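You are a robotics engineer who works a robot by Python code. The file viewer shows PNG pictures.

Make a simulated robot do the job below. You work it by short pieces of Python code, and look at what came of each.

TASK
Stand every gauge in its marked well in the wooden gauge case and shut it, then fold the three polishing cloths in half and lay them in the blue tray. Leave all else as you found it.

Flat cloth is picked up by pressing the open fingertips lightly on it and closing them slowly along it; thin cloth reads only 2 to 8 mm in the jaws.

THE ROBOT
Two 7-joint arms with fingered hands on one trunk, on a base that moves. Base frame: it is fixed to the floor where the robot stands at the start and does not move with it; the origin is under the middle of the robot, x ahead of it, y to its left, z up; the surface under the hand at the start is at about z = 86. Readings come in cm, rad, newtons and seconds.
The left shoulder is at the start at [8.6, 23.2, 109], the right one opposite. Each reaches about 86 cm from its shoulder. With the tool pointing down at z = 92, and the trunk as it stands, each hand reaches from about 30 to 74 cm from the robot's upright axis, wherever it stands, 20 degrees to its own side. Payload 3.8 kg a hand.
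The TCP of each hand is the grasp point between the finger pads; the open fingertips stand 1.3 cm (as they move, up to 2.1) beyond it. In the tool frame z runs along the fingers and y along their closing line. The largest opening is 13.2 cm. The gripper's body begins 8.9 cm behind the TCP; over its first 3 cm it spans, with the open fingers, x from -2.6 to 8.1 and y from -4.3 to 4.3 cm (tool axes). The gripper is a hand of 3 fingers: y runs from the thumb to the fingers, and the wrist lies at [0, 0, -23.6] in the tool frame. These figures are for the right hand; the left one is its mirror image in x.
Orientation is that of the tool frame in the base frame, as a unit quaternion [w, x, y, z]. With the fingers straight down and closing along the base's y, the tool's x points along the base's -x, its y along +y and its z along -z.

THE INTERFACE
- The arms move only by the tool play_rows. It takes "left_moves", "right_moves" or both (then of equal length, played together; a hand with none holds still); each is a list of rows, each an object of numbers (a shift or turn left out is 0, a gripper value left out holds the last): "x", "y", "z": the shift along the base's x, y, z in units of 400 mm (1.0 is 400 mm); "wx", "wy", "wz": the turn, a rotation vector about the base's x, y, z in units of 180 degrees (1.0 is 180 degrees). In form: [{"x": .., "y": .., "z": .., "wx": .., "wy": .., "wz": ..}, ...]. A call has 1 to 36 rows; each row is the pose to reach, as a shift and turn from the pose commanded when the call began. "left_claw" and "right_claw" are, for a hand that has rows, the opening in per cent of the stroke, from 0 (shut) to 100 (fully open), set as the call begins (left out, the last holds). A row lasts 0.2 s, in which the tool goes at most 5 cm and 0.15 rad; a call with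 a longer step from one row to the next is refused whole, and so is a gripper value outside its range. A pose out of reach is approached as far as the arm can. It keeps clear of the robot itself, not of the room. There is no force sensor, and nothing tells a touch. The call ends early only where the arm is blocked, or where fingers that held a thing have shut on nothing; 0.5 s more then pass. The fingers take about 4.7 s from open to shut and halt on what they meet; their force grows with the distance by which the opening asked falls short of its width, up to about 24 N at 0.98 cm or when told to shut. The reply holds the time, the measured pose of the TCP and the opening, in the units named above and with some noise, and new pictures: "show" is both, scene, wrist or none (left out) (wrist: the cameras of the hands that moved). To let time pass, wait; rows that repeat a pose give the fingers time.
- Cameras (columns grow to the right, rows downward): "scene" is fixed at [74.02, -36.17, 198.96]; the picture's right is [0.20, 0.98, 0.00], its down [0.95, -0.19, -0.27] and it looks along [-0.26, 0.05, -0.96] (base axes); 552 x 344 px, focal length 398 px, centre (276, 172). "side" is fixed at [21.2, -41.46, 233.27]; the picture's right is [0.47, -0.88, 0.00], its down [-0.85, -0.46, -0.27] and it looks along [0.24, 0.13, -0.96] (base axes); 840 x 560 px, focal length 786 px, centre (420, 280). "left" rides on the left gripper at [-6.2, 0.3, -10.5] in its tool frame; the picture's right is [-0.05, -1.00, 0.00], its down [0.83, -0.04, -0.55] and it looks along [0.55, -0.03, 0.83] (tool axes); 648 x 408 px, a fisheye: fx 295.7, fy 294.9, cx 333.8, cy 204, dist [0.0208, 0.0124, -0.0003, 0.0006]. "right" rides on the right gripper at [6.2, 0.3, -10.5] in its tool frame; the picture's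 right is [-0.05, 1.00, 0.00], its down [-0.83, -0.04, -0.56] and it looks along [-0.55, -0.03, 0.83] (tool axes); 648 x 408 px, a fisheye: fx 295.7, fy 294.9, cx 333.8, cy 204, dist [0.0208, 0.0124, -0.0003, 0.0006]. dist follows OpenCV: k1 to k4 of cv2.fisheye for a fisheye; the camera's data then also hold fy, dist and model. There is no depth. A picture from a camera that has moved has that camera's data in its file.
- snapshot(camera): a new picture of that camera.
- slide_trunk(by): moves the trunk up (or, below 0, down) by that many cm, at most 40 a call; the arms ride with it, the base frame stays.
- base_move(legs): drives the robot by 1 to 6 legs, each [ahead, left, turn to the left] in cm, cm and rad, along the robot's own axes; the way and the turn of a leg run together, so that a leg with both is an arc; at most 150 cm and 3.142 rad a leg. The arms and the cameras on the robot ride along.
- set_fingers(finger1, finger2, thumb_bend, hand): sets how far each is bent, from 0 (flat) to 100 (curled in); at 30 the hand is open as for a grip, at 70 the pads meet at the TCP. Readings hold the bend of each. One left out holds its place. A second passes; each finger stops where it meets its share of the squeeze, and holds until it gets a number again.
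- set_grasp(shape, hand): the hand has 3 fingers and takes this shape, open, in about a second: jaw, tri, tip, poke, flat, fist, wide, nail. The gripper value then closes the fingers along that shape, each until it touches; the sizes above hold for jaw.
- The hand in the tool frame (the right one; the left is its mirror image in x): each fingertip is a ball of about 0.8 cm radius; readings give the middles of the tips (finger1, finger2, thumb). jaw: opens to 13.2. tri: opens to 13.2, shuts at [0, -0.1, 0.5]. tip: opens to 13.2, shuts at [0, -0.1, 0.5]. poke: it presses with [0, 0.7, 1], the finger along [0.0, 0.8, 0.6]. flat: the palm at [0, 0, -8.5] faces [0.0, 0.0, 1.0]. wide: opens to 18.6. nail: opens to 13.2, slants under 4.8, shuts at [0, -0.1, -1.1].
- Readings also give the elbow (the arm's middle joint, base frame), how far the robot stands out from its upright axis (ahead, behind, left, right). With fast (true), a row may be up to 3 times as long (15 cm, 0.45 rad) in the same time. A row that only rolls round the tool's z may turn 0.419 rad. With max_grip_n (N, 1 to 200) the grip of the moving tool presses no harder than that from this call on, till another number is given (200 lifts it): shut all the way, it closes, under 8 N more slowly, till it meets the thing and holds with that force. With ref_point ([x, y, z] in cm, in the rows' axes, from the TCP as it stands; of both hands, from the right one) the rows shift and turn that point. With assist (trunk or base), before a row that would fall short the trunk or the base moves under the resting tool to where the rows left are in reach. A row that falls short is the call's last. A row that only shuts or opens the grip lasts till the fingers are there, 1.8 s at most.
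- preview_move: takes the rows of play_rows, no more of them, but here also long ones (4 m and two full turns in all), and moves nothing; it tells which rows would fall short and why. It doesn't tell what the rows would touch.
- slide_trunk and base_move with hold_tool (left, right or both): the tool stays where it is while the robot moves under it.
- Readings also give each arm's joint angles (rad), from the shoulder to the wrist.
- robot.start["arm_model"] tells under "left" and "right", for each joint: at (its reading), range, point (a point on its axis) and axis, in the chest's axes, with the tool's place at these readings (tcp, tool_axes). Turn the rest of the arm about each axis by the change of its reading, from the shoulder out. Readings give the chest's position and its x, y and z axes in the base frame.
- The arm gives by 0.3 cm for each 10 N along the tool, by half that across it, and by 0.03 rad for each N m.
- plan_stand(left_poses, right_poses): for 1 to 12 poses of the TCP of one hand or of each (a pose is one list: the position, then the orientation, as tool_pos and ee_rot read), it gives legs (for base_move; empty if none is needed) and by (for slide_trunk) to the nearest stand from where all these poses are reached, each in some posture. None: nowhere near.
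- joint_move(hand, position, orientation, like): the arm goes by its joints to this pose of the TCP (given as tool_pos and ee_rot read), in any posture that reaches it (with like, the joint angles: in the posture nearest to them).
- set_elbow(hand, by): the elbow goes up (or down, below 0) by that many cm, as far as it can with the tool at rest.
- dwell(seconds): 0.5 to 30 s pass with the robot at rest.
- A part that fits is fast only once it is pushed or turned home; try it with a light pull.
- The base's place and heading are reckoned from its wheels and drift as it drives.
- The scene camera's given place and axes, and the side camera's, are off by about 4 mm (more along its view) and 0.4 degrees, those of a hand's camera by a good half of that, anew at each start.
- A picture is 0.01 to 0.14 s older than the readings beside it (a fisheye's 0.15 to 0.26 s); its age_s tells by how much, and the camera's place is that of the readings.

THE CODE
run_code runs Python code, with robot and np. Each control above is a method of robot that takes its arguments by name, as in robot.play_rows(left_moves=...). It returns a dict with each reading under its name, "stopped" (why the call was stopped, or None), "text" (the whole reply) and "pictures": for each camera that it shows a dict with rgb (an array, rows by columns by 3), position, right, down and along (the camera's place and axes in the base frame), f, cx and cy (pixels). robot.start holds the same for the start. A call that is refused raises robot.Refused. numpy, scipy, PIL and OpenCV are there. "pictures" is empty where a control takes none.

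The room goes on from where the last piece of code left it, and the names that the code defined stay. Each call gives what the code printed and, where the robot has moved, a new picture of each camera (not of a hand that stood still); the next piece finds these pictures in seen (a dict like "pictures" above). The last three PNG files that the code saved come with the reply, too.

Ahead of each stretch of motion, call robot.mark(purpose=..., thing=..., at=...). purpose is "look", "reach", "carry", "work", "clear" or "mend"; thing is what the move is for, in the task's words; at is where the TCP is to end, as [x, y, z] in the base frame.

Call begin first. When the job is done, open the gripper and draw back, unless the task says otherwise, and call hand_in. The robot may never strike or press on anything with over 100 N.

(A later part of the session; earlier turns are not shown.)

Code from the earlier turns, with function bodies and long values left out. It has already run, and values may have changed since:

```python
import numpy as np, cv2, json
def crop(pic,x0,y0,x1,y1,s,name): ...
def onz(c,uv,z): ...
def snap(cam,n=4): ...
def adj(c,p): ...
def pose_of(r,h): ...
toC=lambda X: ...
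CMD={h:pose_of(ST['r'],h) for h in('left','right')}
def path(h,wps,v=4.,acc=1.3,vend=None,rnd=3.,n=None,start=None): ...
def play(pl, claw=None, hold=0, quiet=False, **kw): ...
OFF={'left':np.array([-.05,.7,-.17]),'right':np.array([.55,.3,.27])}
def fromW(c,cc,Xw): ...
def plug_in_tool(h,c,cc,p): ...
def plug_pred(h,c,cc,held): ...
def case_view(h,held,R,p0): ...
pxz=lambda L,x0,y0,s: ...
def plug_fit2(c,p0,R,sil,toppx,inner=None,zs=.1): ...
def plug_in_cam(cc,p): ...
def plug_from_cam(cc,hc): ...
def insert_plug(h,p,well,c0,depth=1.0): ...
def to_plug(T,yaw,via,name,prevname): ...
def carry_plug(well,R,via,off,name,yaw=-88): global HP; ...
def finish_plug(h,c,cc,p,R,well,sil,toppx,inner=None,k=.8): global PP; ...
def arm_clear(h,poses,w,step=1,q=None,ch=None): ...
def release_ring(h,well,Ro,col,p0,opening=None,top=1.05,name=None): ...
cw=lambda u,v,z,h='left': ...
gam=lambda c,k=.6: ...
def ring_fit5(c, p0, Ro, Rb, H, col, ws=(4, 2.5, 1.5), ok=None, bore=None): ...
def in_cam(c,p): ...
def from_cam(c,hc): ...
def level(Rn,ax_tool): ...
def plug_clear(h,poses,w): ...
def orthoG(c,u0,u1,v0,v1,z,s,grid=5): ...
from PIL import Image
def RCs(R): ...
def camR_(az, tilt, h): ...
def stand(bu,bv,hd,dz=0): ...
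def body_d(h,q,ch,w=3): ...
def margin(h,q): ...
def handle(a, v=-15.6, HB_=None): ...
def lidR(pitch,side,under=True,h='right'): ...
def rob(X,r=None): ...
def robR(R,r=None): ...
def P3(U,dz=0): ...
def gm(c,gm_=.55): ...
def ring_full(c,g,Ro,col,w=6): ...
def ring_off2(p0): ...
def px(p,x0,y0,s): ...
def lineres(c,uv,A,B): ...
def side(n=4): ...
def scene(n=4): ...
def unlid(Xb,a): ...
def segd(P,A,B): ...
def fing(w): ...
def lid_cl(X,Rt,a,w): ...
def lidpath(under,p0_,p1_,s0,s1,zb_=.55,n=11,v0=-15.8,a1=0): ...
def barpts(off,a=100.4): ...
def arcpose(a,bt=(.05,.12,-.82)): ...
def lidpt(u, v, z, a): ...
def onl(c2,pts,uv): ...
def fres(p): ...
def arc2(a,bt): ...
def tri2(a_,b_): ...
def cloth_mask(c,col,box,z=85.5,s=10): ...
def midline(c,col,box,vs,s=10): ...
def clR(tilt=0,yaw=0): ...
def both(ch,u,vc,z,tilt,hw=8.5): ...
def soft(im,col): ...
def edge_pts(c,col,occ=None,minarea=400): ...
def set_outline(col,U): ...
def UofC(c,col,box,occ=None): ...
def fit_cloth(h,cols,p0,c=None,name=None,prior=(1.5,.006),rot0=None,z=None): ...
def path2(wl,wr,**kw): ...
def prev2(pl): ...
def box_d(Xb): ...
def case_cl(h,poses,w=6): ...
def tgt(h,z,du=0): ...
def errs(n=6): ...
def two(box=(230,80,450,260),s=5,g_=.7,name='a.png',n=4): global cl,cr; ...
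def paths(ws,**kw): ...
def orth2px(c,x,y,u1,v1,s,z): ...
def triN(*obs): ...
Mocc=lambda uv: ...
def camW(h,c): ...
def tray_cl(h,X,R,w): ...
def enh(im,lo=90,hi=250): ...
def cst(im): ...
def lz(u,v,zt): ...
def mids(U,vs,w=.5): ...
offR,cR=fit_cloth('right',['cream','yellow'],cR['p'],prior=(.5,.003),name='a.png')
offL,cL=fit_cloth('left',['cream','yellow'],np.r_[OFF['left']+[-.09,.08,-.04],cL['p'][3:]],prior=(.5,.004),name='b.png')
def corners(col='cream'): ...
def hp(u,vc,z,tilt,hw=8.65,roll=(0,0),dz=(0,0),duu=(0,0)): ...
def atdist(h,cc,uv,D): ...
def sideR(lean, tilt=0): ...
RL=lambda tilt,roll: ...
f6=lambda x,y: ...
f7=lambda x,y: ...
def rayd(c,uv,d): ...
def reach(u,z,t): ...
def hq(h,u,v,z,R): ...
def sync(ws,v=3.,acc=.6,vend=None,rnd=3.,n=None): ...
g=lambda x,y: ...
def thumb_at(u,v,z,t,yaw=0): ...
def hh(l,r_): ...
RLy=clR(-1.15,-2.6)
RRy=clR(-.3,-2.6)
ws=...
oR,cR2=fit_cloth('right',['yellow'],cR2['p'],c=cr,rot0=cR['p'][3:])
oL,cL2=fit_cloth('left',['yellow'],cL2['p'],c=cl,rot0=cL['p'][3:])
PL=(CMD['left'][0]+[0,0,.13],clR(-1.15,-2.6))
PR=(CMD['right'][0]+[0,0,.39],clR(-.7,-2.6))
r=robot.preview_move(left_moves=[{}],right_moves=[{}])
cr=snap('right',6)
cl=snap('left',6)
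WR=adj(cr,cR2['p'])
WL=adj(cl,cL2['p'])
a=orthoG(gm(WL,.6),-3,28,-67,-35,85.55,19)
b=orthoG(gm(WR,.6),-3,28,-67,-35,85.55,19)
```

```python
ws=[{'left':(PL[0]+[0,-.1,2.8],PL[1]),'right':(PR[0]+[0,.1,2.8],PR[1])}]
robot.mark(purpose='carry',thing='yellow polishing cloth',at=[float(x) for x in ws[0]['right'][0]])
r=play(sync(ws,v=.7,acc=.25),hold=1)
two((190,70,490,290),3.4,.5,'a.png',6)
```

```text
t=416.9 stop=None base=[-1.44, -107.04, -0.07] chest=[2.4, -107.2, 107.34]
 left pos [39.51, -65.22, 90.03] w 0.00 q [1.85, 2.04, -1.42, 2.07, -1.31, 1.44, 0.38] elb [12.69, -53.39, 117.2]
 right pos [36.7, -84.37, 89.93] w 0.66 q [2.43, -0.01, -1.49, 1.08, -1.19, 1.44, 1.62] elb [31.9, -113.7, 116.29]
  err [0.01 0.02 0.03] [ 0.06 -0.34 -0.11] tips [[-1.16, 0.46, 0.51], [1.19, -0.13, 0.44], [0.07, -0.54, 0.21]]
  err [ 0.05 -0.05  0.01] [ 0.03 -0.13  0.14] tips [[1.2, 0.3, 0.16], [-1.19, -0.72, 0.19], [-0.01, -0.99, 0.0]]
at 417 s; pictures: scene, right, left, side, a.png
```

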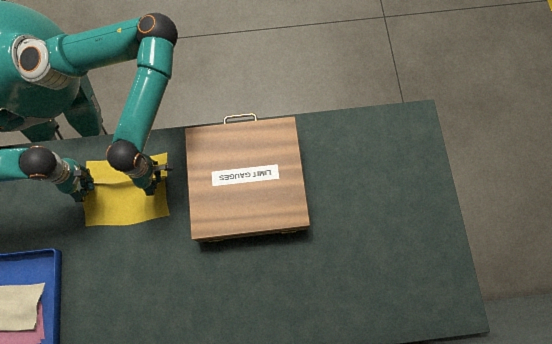

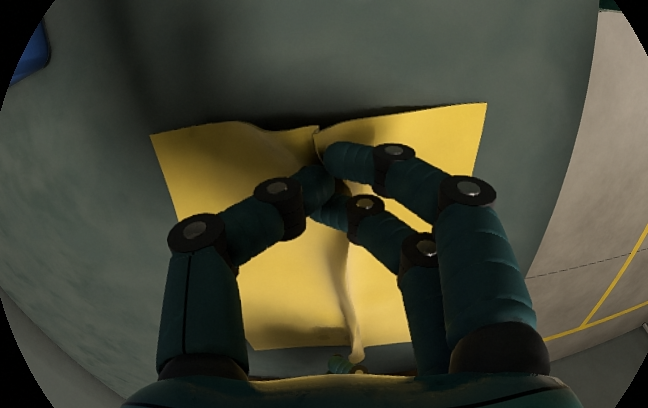

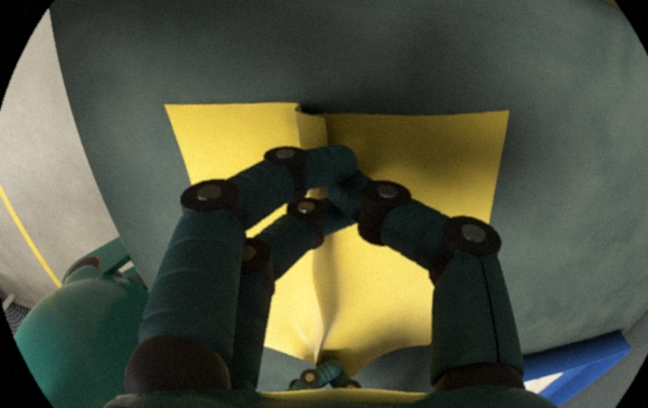

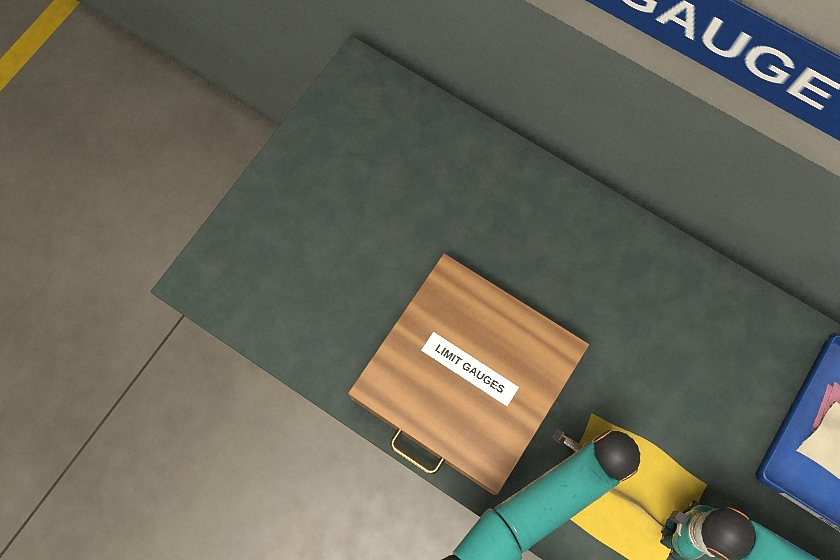

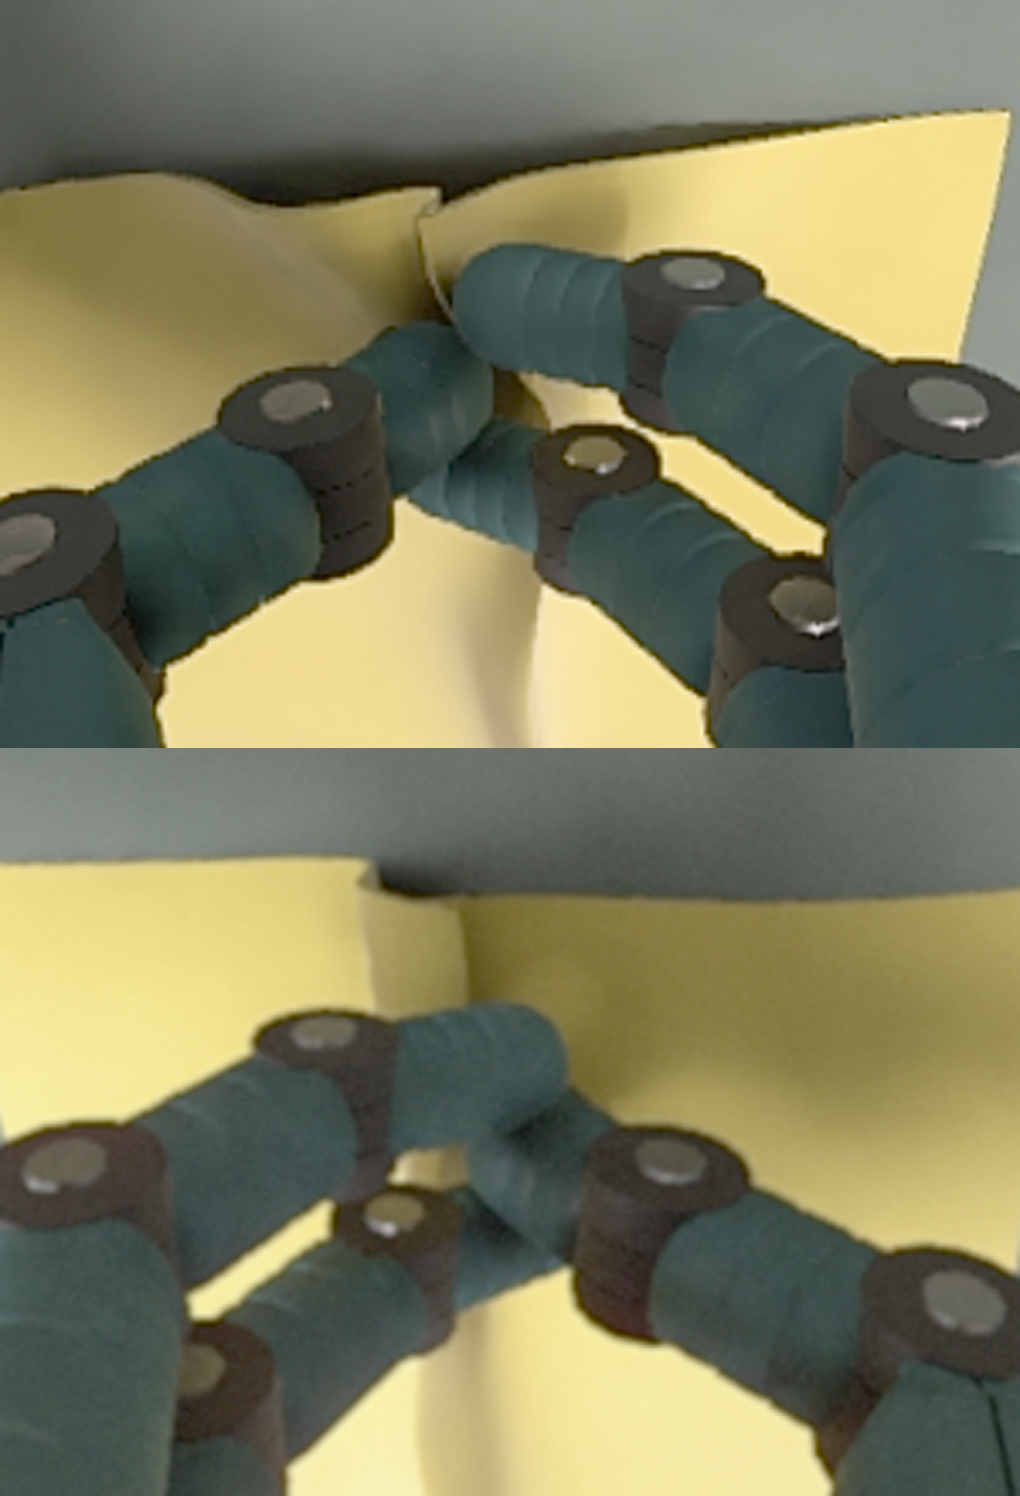

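```python
OFF['left']=np.array([1.04,.92,-.16]); OFF['right']=np.array([1.63,1.02,.2])
WR=camW('right',cr); WL=camW('left',cl); cc=scene(6); cs=side(6)
print('L near',toC(onz(WL,(164,103.5),85.55)),'far',toC(onz(WL,(509.5,110),85.55)))
print('L feet',toC(onz(WL,(299,102),85.55)),toC(onz(WL,(328,114),85.55)),'crest',[toC(onz(WL,(295.5,108.5),z)).round(1) for z in (86.5,87,87.5)])
print('R far',toC(onz(WR,(150,135),85.55)),'near',toC(onz(WR,(487,102),85.55)))
crop(gm(cl,.55),270,85,360,160,12,'a.png'); crop(gm(cr,.55),220,100,380,190,7,'b.png'); crop(gm(cc,.8),75,145,180,235,10,'c.png')
```

```text
L near [  3.41 -38.61  85.55] far [ 22.69 -38.7   85.55]
L feet [ 11.08 -39.    85.55] [ 12.55 -39.64  85.55] crest [array([ 11. , -39.1,  86.5]), array([ 11.1, -38.9,  87. ]), array([ 11.2, -38.8,  87.5])]
R far [ 22.97 -62.77  85.55] near [  3.31 -62.73  85.55]
at 417 s; pictures: a.png, b.png, c.png
```

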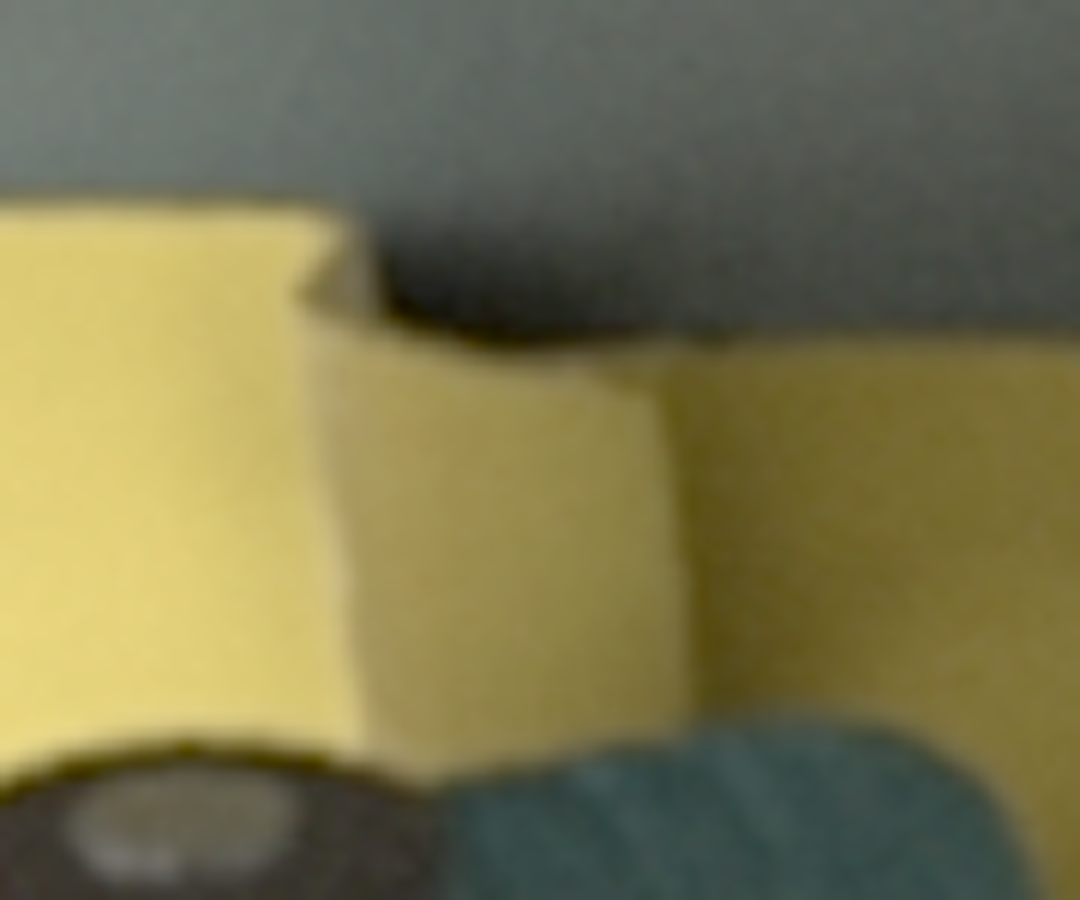

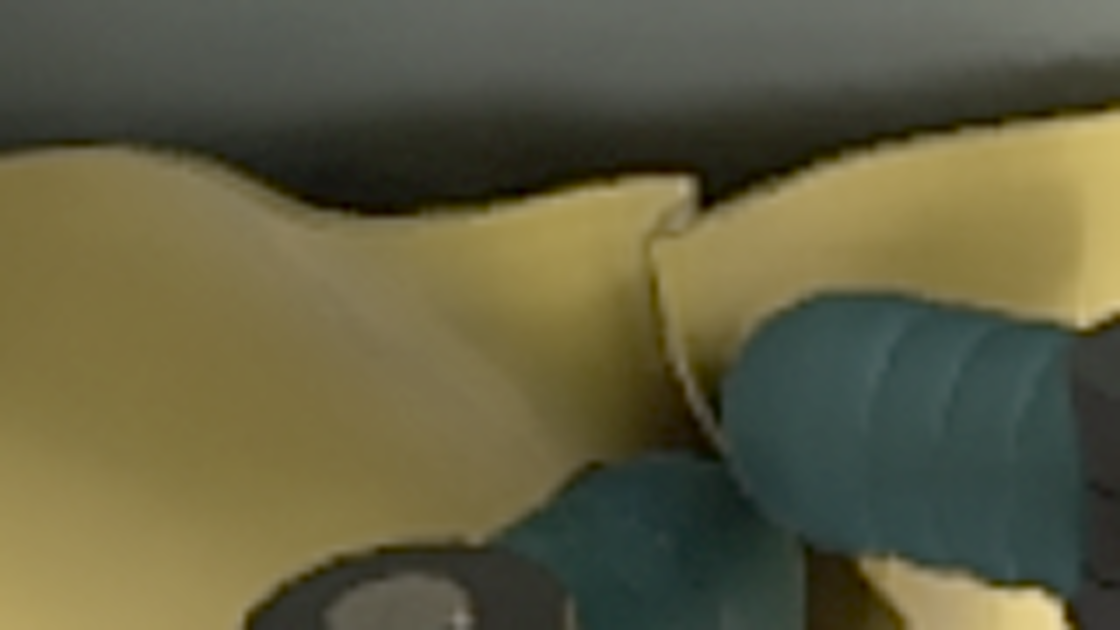

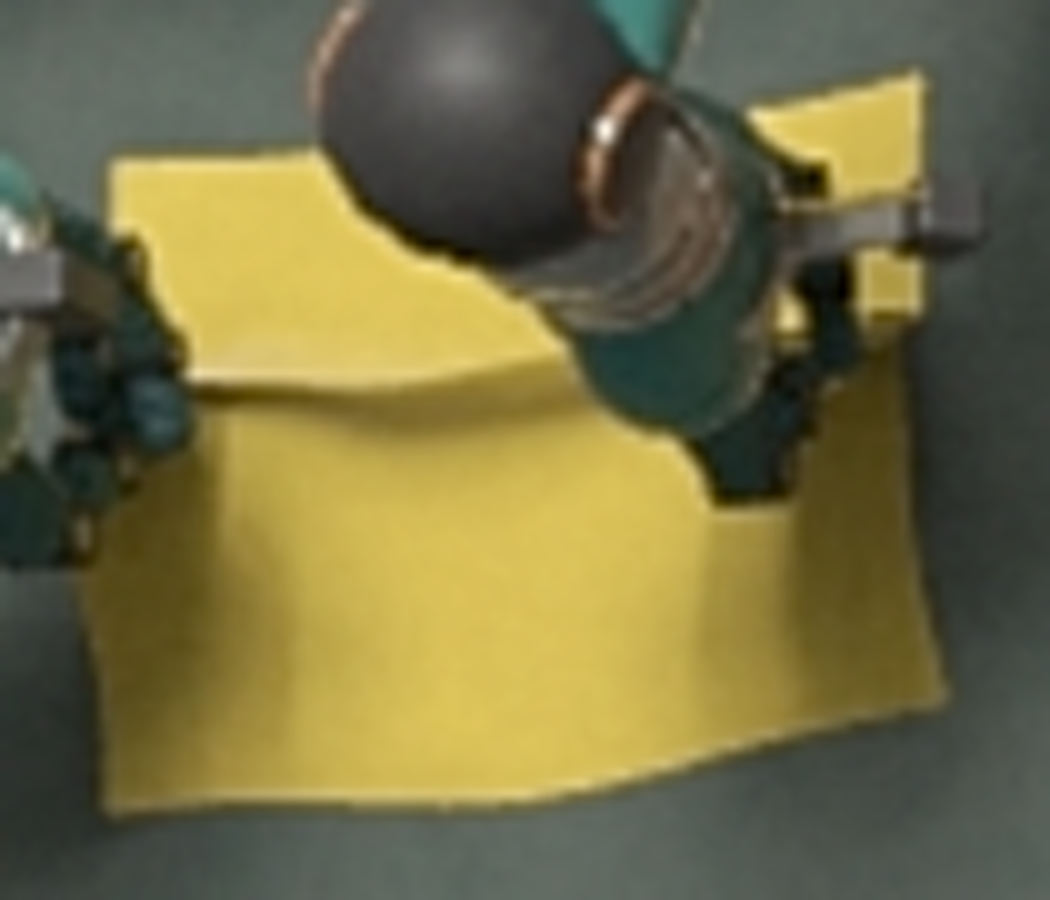

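```python
robot.mark(purpose='mend',thing='yellow polishing cloth',at=[float(x) for x in lz(12.15,-41.5,87.4)])
RLy=clR(-4,0); 
pr=path('right',[(np.r_[PR[0][:2],88.0],PR[1])],v=.9,acc=.5)
r=play({'right':pr,'left':path('left',[(lz(12.1,-41.5,89.6),RLy)],n=len(pr))},claw={'left':2.9},quiet=True)
pr=[CMD['right']]*2+path('right',[(np.r_[PR[0][:2],88.6],clR(-4,-1))],n=3)
r=play({'right':pr,'left':path('left',[(lz(12.1,-41.5,88.3),RLy)],v=.5,acc=.3,n=len(pr))},claw={'right':2.9})
two((110,70,560,290),2.4,.5,'a.png',6)
WR=camW('right',cr); WL=camW('left',cl)
a=orthoG(gm(WL,.6),-1,26,-50,-35,85.55,34); b=orthoG(gm(WR,.6),-1,26,-67,-52,85.55,34); Image.fromarray(np.hstack([a,b])).save('c.png')
```

```text
t=419.3 stop=None base=[-1.44, -107.04, -0.07] chest=[2.4, -107.2, 107.34]
 right pos [36.62, -84.45, 88.63] w 2.93 q [2.39, -0.01, -1.48, 1.06, -1.18, 1.44, 1.56] elb [32.31, -113.89, 114.98]
 left pos [38.85, -65.12, 88.34] w 2.74 q [1.82, 2.02, -1.44, 2.06, -1.31, 1.44, 0.42] elb [13.5, -53.41, 117.01]
  err [-0.03 -0.03  0.03] [ 0.26 -0.44 -0.01] tips [[1.18, 2.22, 0.52], [-1.13, 2.3, 0.51], [-0.03, -2.43, 0.4]]
  err [ 0.01 -0.01  0.04] [-0.02 -0.11 -0.19] tips [[-1.18, 2.19, 0.47], [1.19, 2.14, 0.5], [0.01, -2.22, 0.56]]
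at 419 s; pictures: scene, right, left, side, a.png, c.png
```

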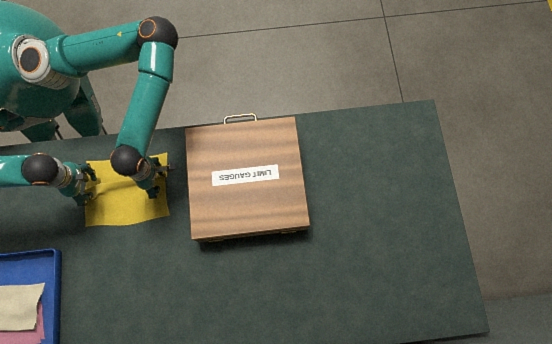

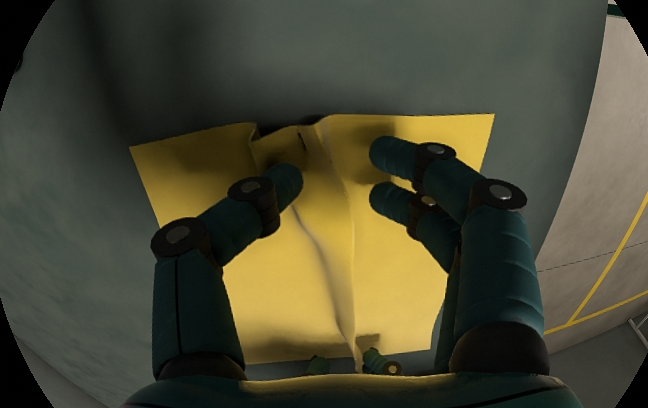

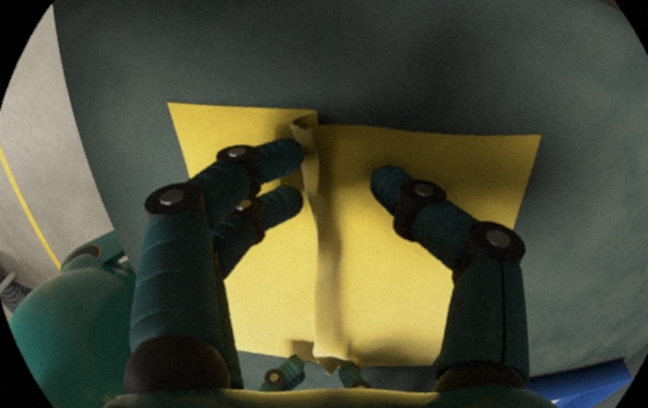

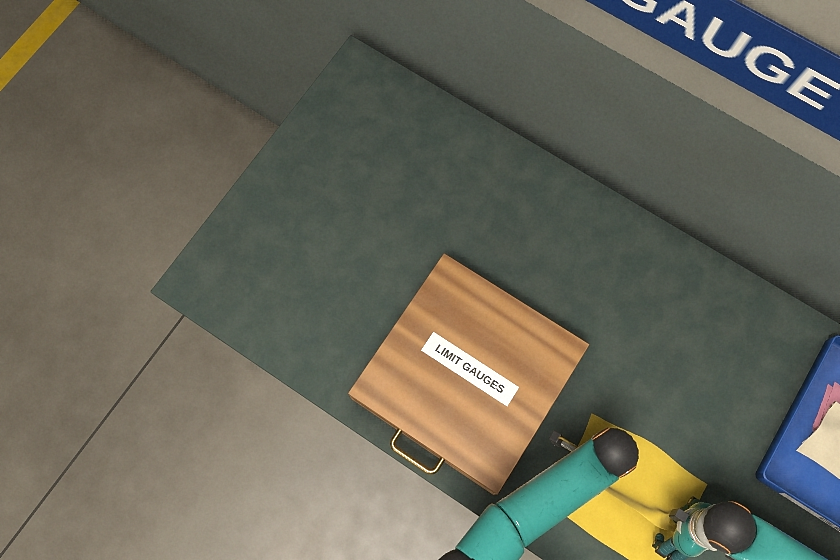

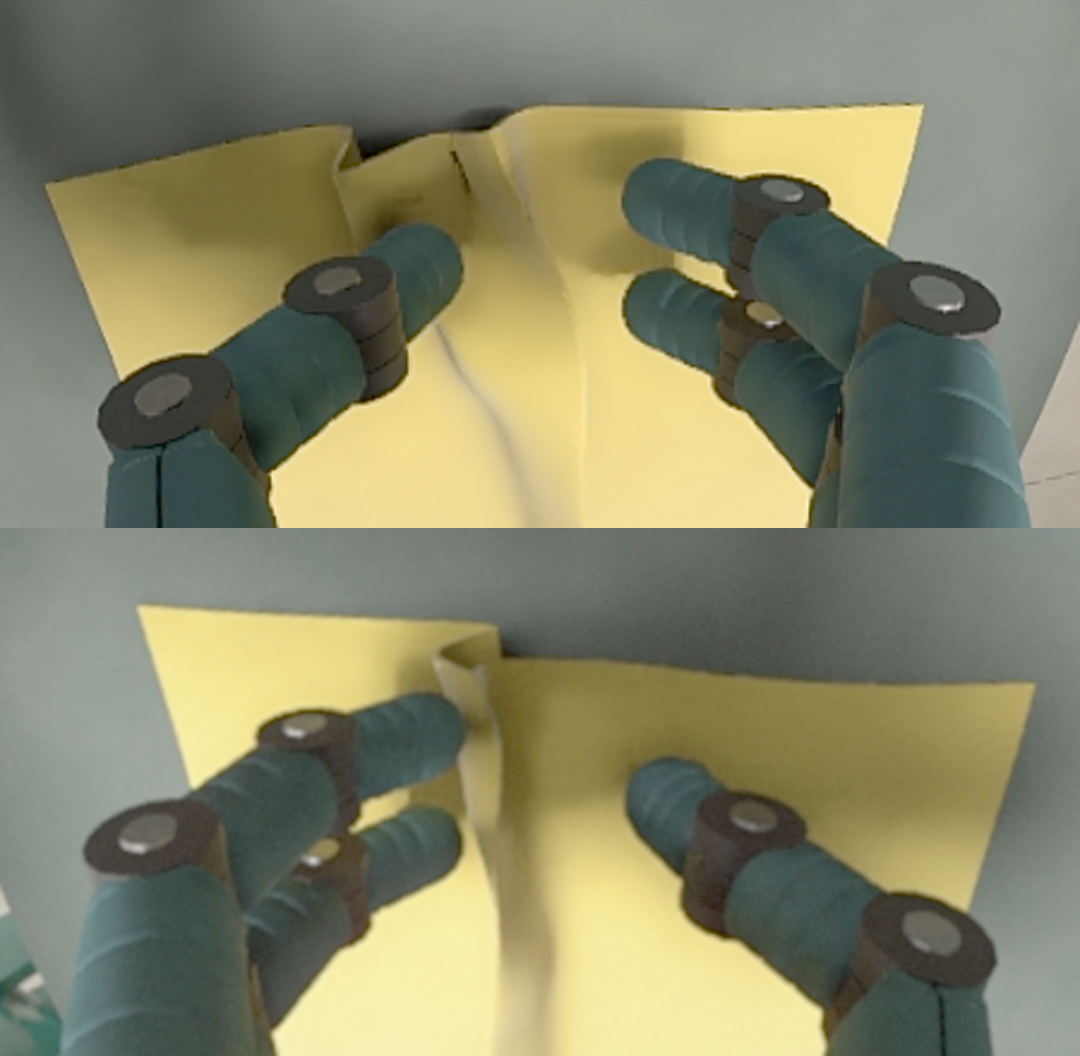

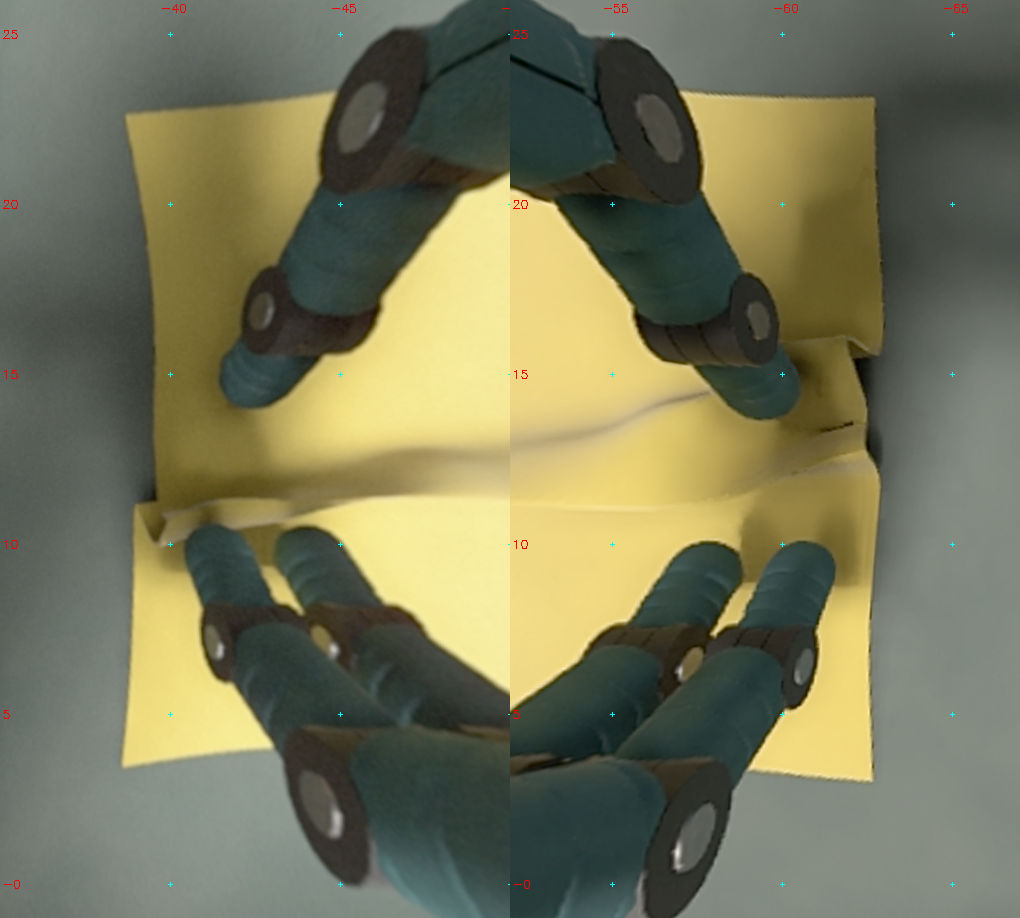

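```python
def rz(u,v,zt): X=cw(u,v,0,'right'); X[2]=zt; return X
RLy=clR(-5,0); RRy=clR(-5,-1)
pr=path('right',[(rz(13.2,-60.6,89.1),RRy),(rz(13.55,-60.5,88.9),RRy),(rz(13.55,-60.5,87.42),RRy)],v=.7,acc=.4,vend=.15,rnd=.5)
pl_=path('left',[(lz(12.4,-41.7,88.1),RLy),(lz(12.4,-41.7,87.45),RLy)],v=.5,acc=.3,n=len(pr))
print(len(pr))
r=play({'left':pl_,'right':pr},claw={'left':3.4,'right':4.6},hold=1)
two((110,70,560,290),2.4,.5,'a.png',6)
for h in ('left','right'):
    X,R=pose_of(r,h); print(h,'TCP',toC(X+OFF[h]),'tips',toC(X+OFF[h]+np.array(r[h+'_fingertips'])@R.T).round(2).tolist())
```

```text
7
t=421.3 stop=None base=[-1.44, -107.03, -0.07] chest=[2.36, -107.23, 107.35]
 left pos [39.17, -65.32, 87.62] w 3.47 q [1.8, 1.99, -1.44, 2.04, -1.31, 1.43, 0.43] elb [14.29, -53.5, 116.81]
 right pos [38.08, -84.31, 87.61] w 4.62 q [2.36, -0.05, -1.49, 0.95, -1.18, 1.46, 1.49] elb [32.09, -113.2, 113.81]
  err [0.05 0.01 0.17] [ 0.01 -0.38 -0.2 ] tips [[-1.24, 2.51, 0.5], [1.11, 2.51, 0.51], [-0.06, -2.55, 0.39]]
  err [-0.01 -0.05  0.19] [-0.03 -0.37  0.07] tips [[1.22, 3.19, 0.46], [-1.18, 3.09, 0.46], [0.0, -3.17, 0.47]]
left TCP [ 12.45 -41.68  87.46] tips [[9.91, -40.43, 87.16], [9.9, -42.78, 87.15], [14.96, -41.63, 86.87]]
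right TCP [ 13.54 -60.55  87.81] tips [[10.31, -61.72, 87.61], [10.44, -59.32, 87.6], [16.66, -60.6, 87.09]]
at 421 s; pictures: scene, right, left, side, a.png
```

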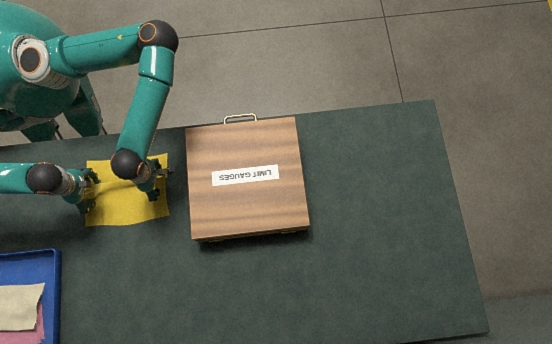

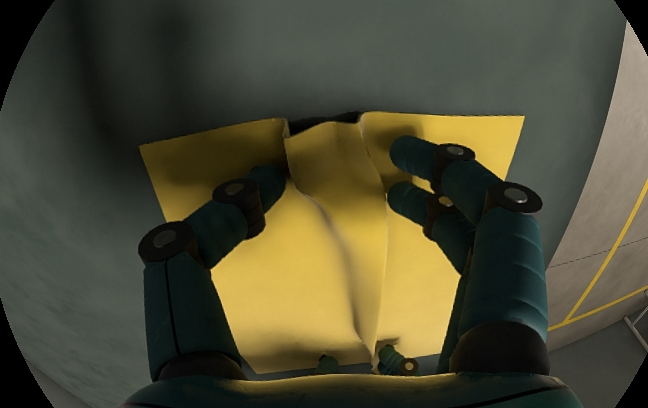

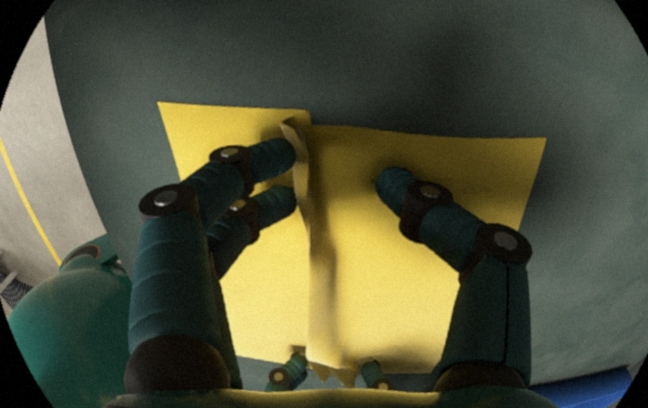

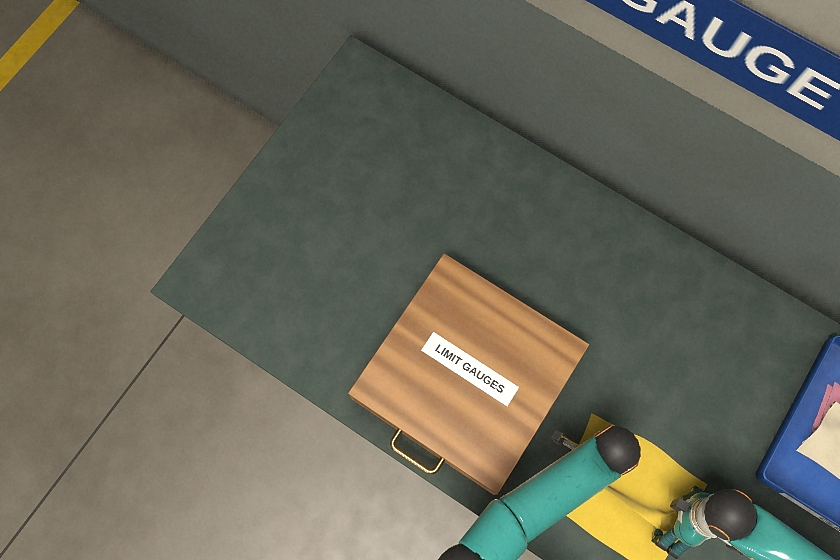

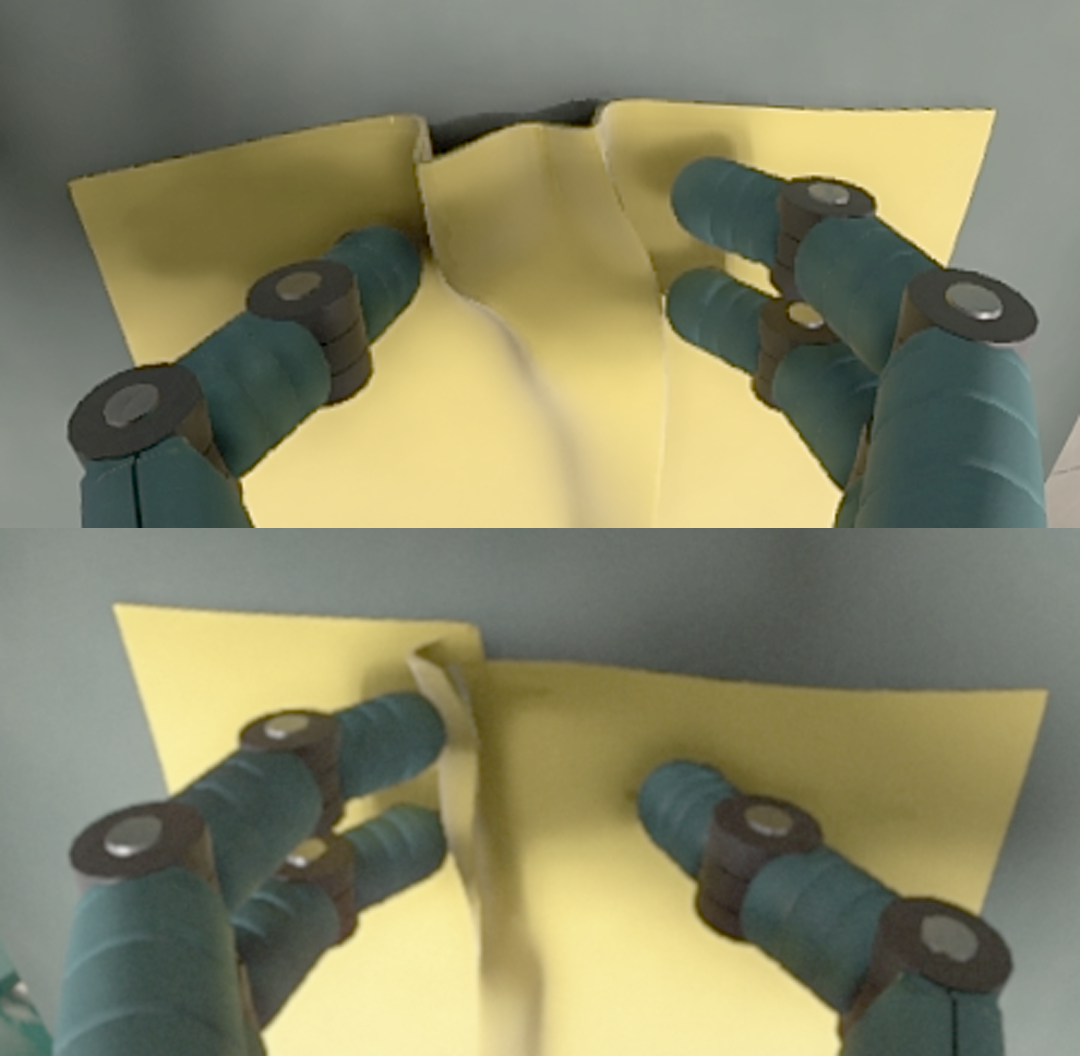

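```python
robot.mark(purpose='work',thing='yellow polishing cloth',at=[float(x) for x in rz(11.9,-60.5,87.3)])
pl_=path('left',[(lz(11.5,-41.7,87.37),RLy)],v=.3,acc=2,n=6); pr=path('right',[(rz(12.3,-60.5,87.32),RRy)],v=.3,acc=2,n=6)
r=play({'left':pl_,'right':pr},claw={'left':1.5,'right':1.9},hold=3)
two((110,70,560,290),2.4,.5,'a.png',6)
```

```text
t=423.3 stop=None base=[-1.44, -107.03, -0.07] chest=[2.36, -107.23, 107.35]
 left pos [38.16, -65.28, 87.5] w 0.91 q [1.79, 2.02, -1.44, 2.07, -1.31, 1.42, 0.43] elb [13.49, -53.38, 117.01]
 right pos [36.8, -84.14, 87.43] w 1.15 q [2.36, -0.04, -1.49, 1.0, -1.18, 1.44, 1.53] elb [32.19, -113.29, 113.91]
  err [-0.06 -0.02  0.13] [ 0.01 -0.22 -0.19] tips [[-1.08, 1.0, 0.41], [1.2, 0.98, 0.37], [0.01, -0.96, 0.21]]
  err [-0.05  0.02  0.11] [-0.02 -0.21  0.07] tips [[1.2, 1.19, 0.45], [-1.2, 1.22, 0.44], [0.02, -1.28, 0.3]]
at 423 s; pictures: scene, right, left, side, a.png
```

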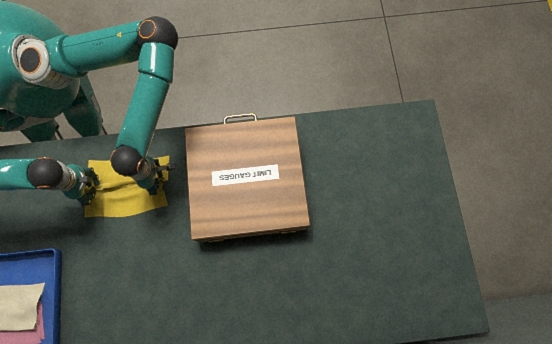

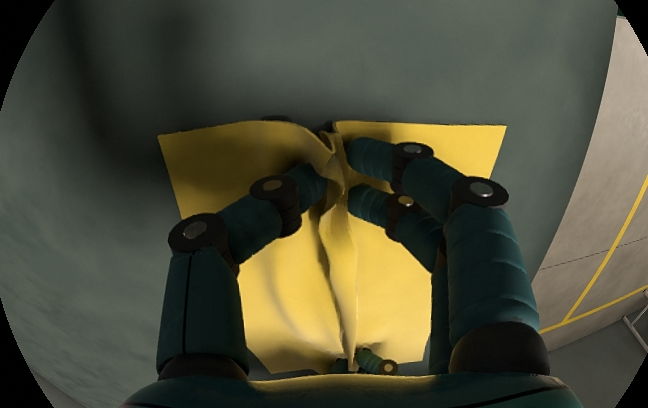

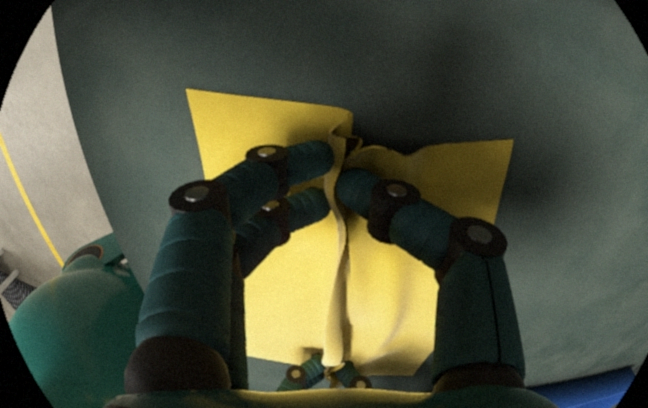

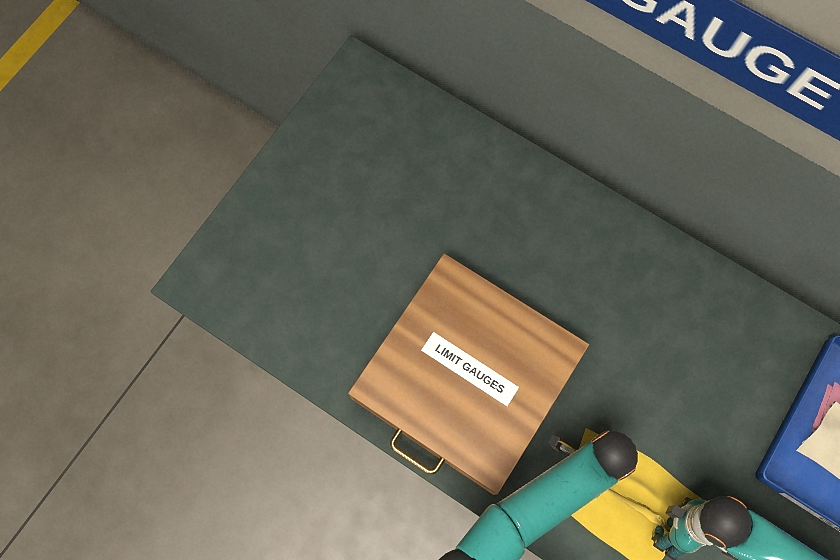

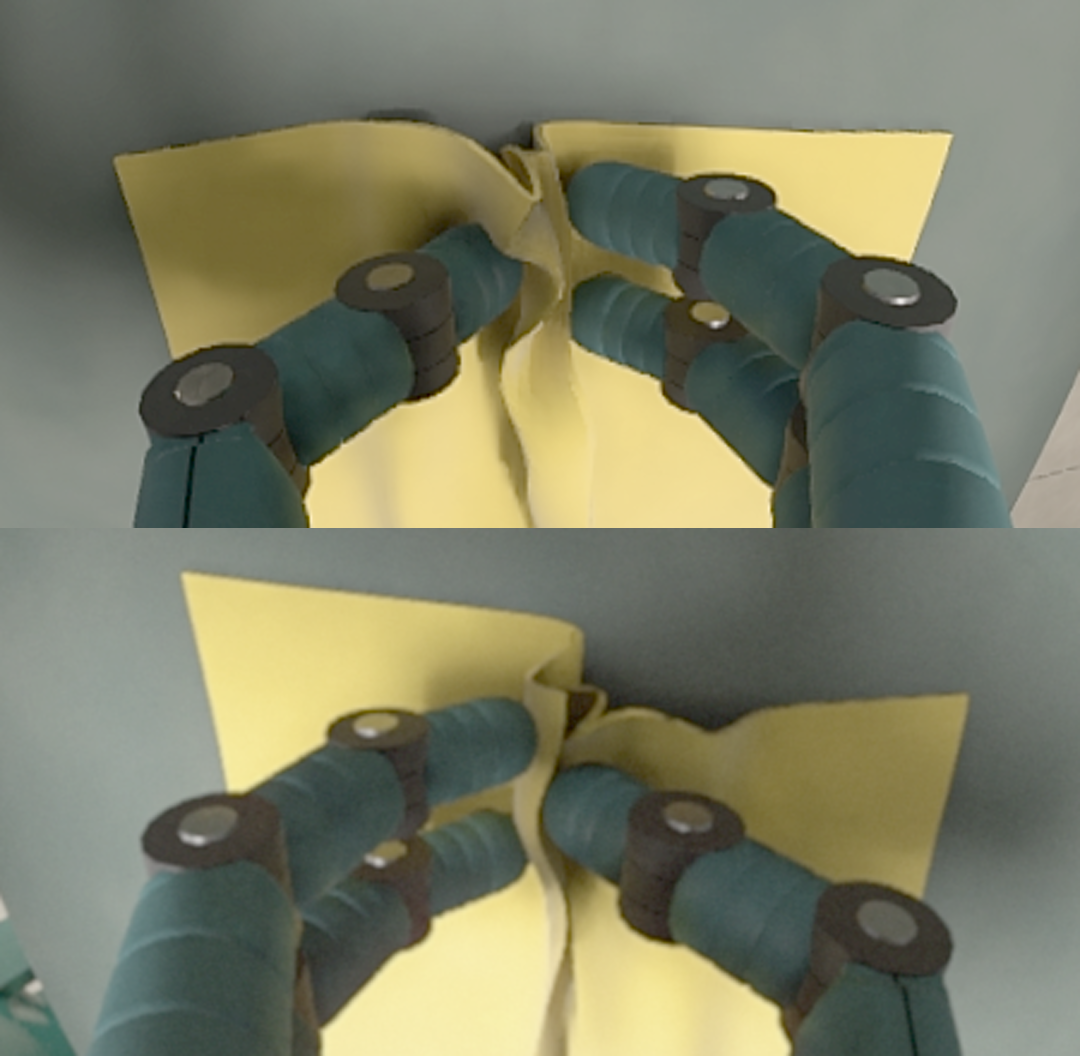

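```python
r=play({'left':[(lz(11.45,-41.7,87.45),RLy)]*5,'right':[(rz(12.25,-60.5,87.4),RRy)]*5},claw=0,max_grip_n=200)
ws=[{'left':(lz(11.6,-42.0,90.6),clR(-3,0)),'right':(rz(12.2,-60.2,90.5),clR(-3,0))}]
robot.mark(purpose='carry',thing='yellow polishing cloth',at=[float(x) for x in ws[0]['right'][0]])
r=play(sync(ws,v=.8,acc=.3),hold=0)
two((150,60,520,290),2.9,.5,'a.png',6)
WR=camW('right',cr); WL=camW('left',cl)
a=orthoG(gm(WL,.6),-1,26,-50,-35,85.55,34); b=orthoG(gm(WR,.6),-1,26,-67,-52,85.55,34); Image.fromarray(np.hstack([a,b])).save('c.png')
```

```text
t=424.7 stop=None base=[-1.44, -107.04, -0.07] chest=[2.38, -107.23, 107.35]
 left pos [38.17, -65.33, 87.55] w 0.70 q [1.79, 2.02, -1.44, 2.07, -1.31, 1.42, 0.43] elb [13.49, -53.38, 117.01]
 right pos [36.79, -84.15, 87.46] w 0.74 q [2.36, -0.04, -1.49, 1.0, -1.18, 1.44, 1.53] elb [32.19, -113.41, 114.0]
  err [-0.   -0.08  0.1 ] [ 0.01 -0.22 -0.19] tips [[-1.23, 0.82, 0.42], [1.19, 0.75, 0.46], [0.05, -0.69, 0.14]]
  err [-0.01  0.    0.06] [ 0.14 -0.22  0.07] tips [[1.17, 0.93, 0.39], [-1.13, 0.81, 0.41], [-0.04, -0.84, 0.19]]
t=426.4 stop=None base=[-1.44, -107.03, -0.07] chest=[2.4, -107.2, 107.34]
 left pos [38.29, -65.58, 90.62] w 0.61 q [1.83, 2.05, -1.38, 2.08, -1.27, 1.49, 0.43] elb [12.51, -53.39, 117.39]
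 right pos [36.79, -83.89, 90.51] w 0.72 q [2.42, -0.04, -1.46, 1.0, -1.17, 1.48, 1.52] elb [31.6, -113.09, 115.81]
  err [-0.01 -0.02  0.02] [-0.04  0.17 -0.19] tips [[-1.22, 0.51, 0.34], [1.18, 0.58, 0.31], [0.05, -0.59, 0.07]]
  err [ 0.02 -0.04  0.01] [-0.2   0.01  0.14] tips [[1.17, 0.93, 0.39], [-1.13, 0.81, 0.41], [-0.04, -0.84, 0.19]]
at 428 s; pictures: scene, right, left, side, a.png, c.png
```

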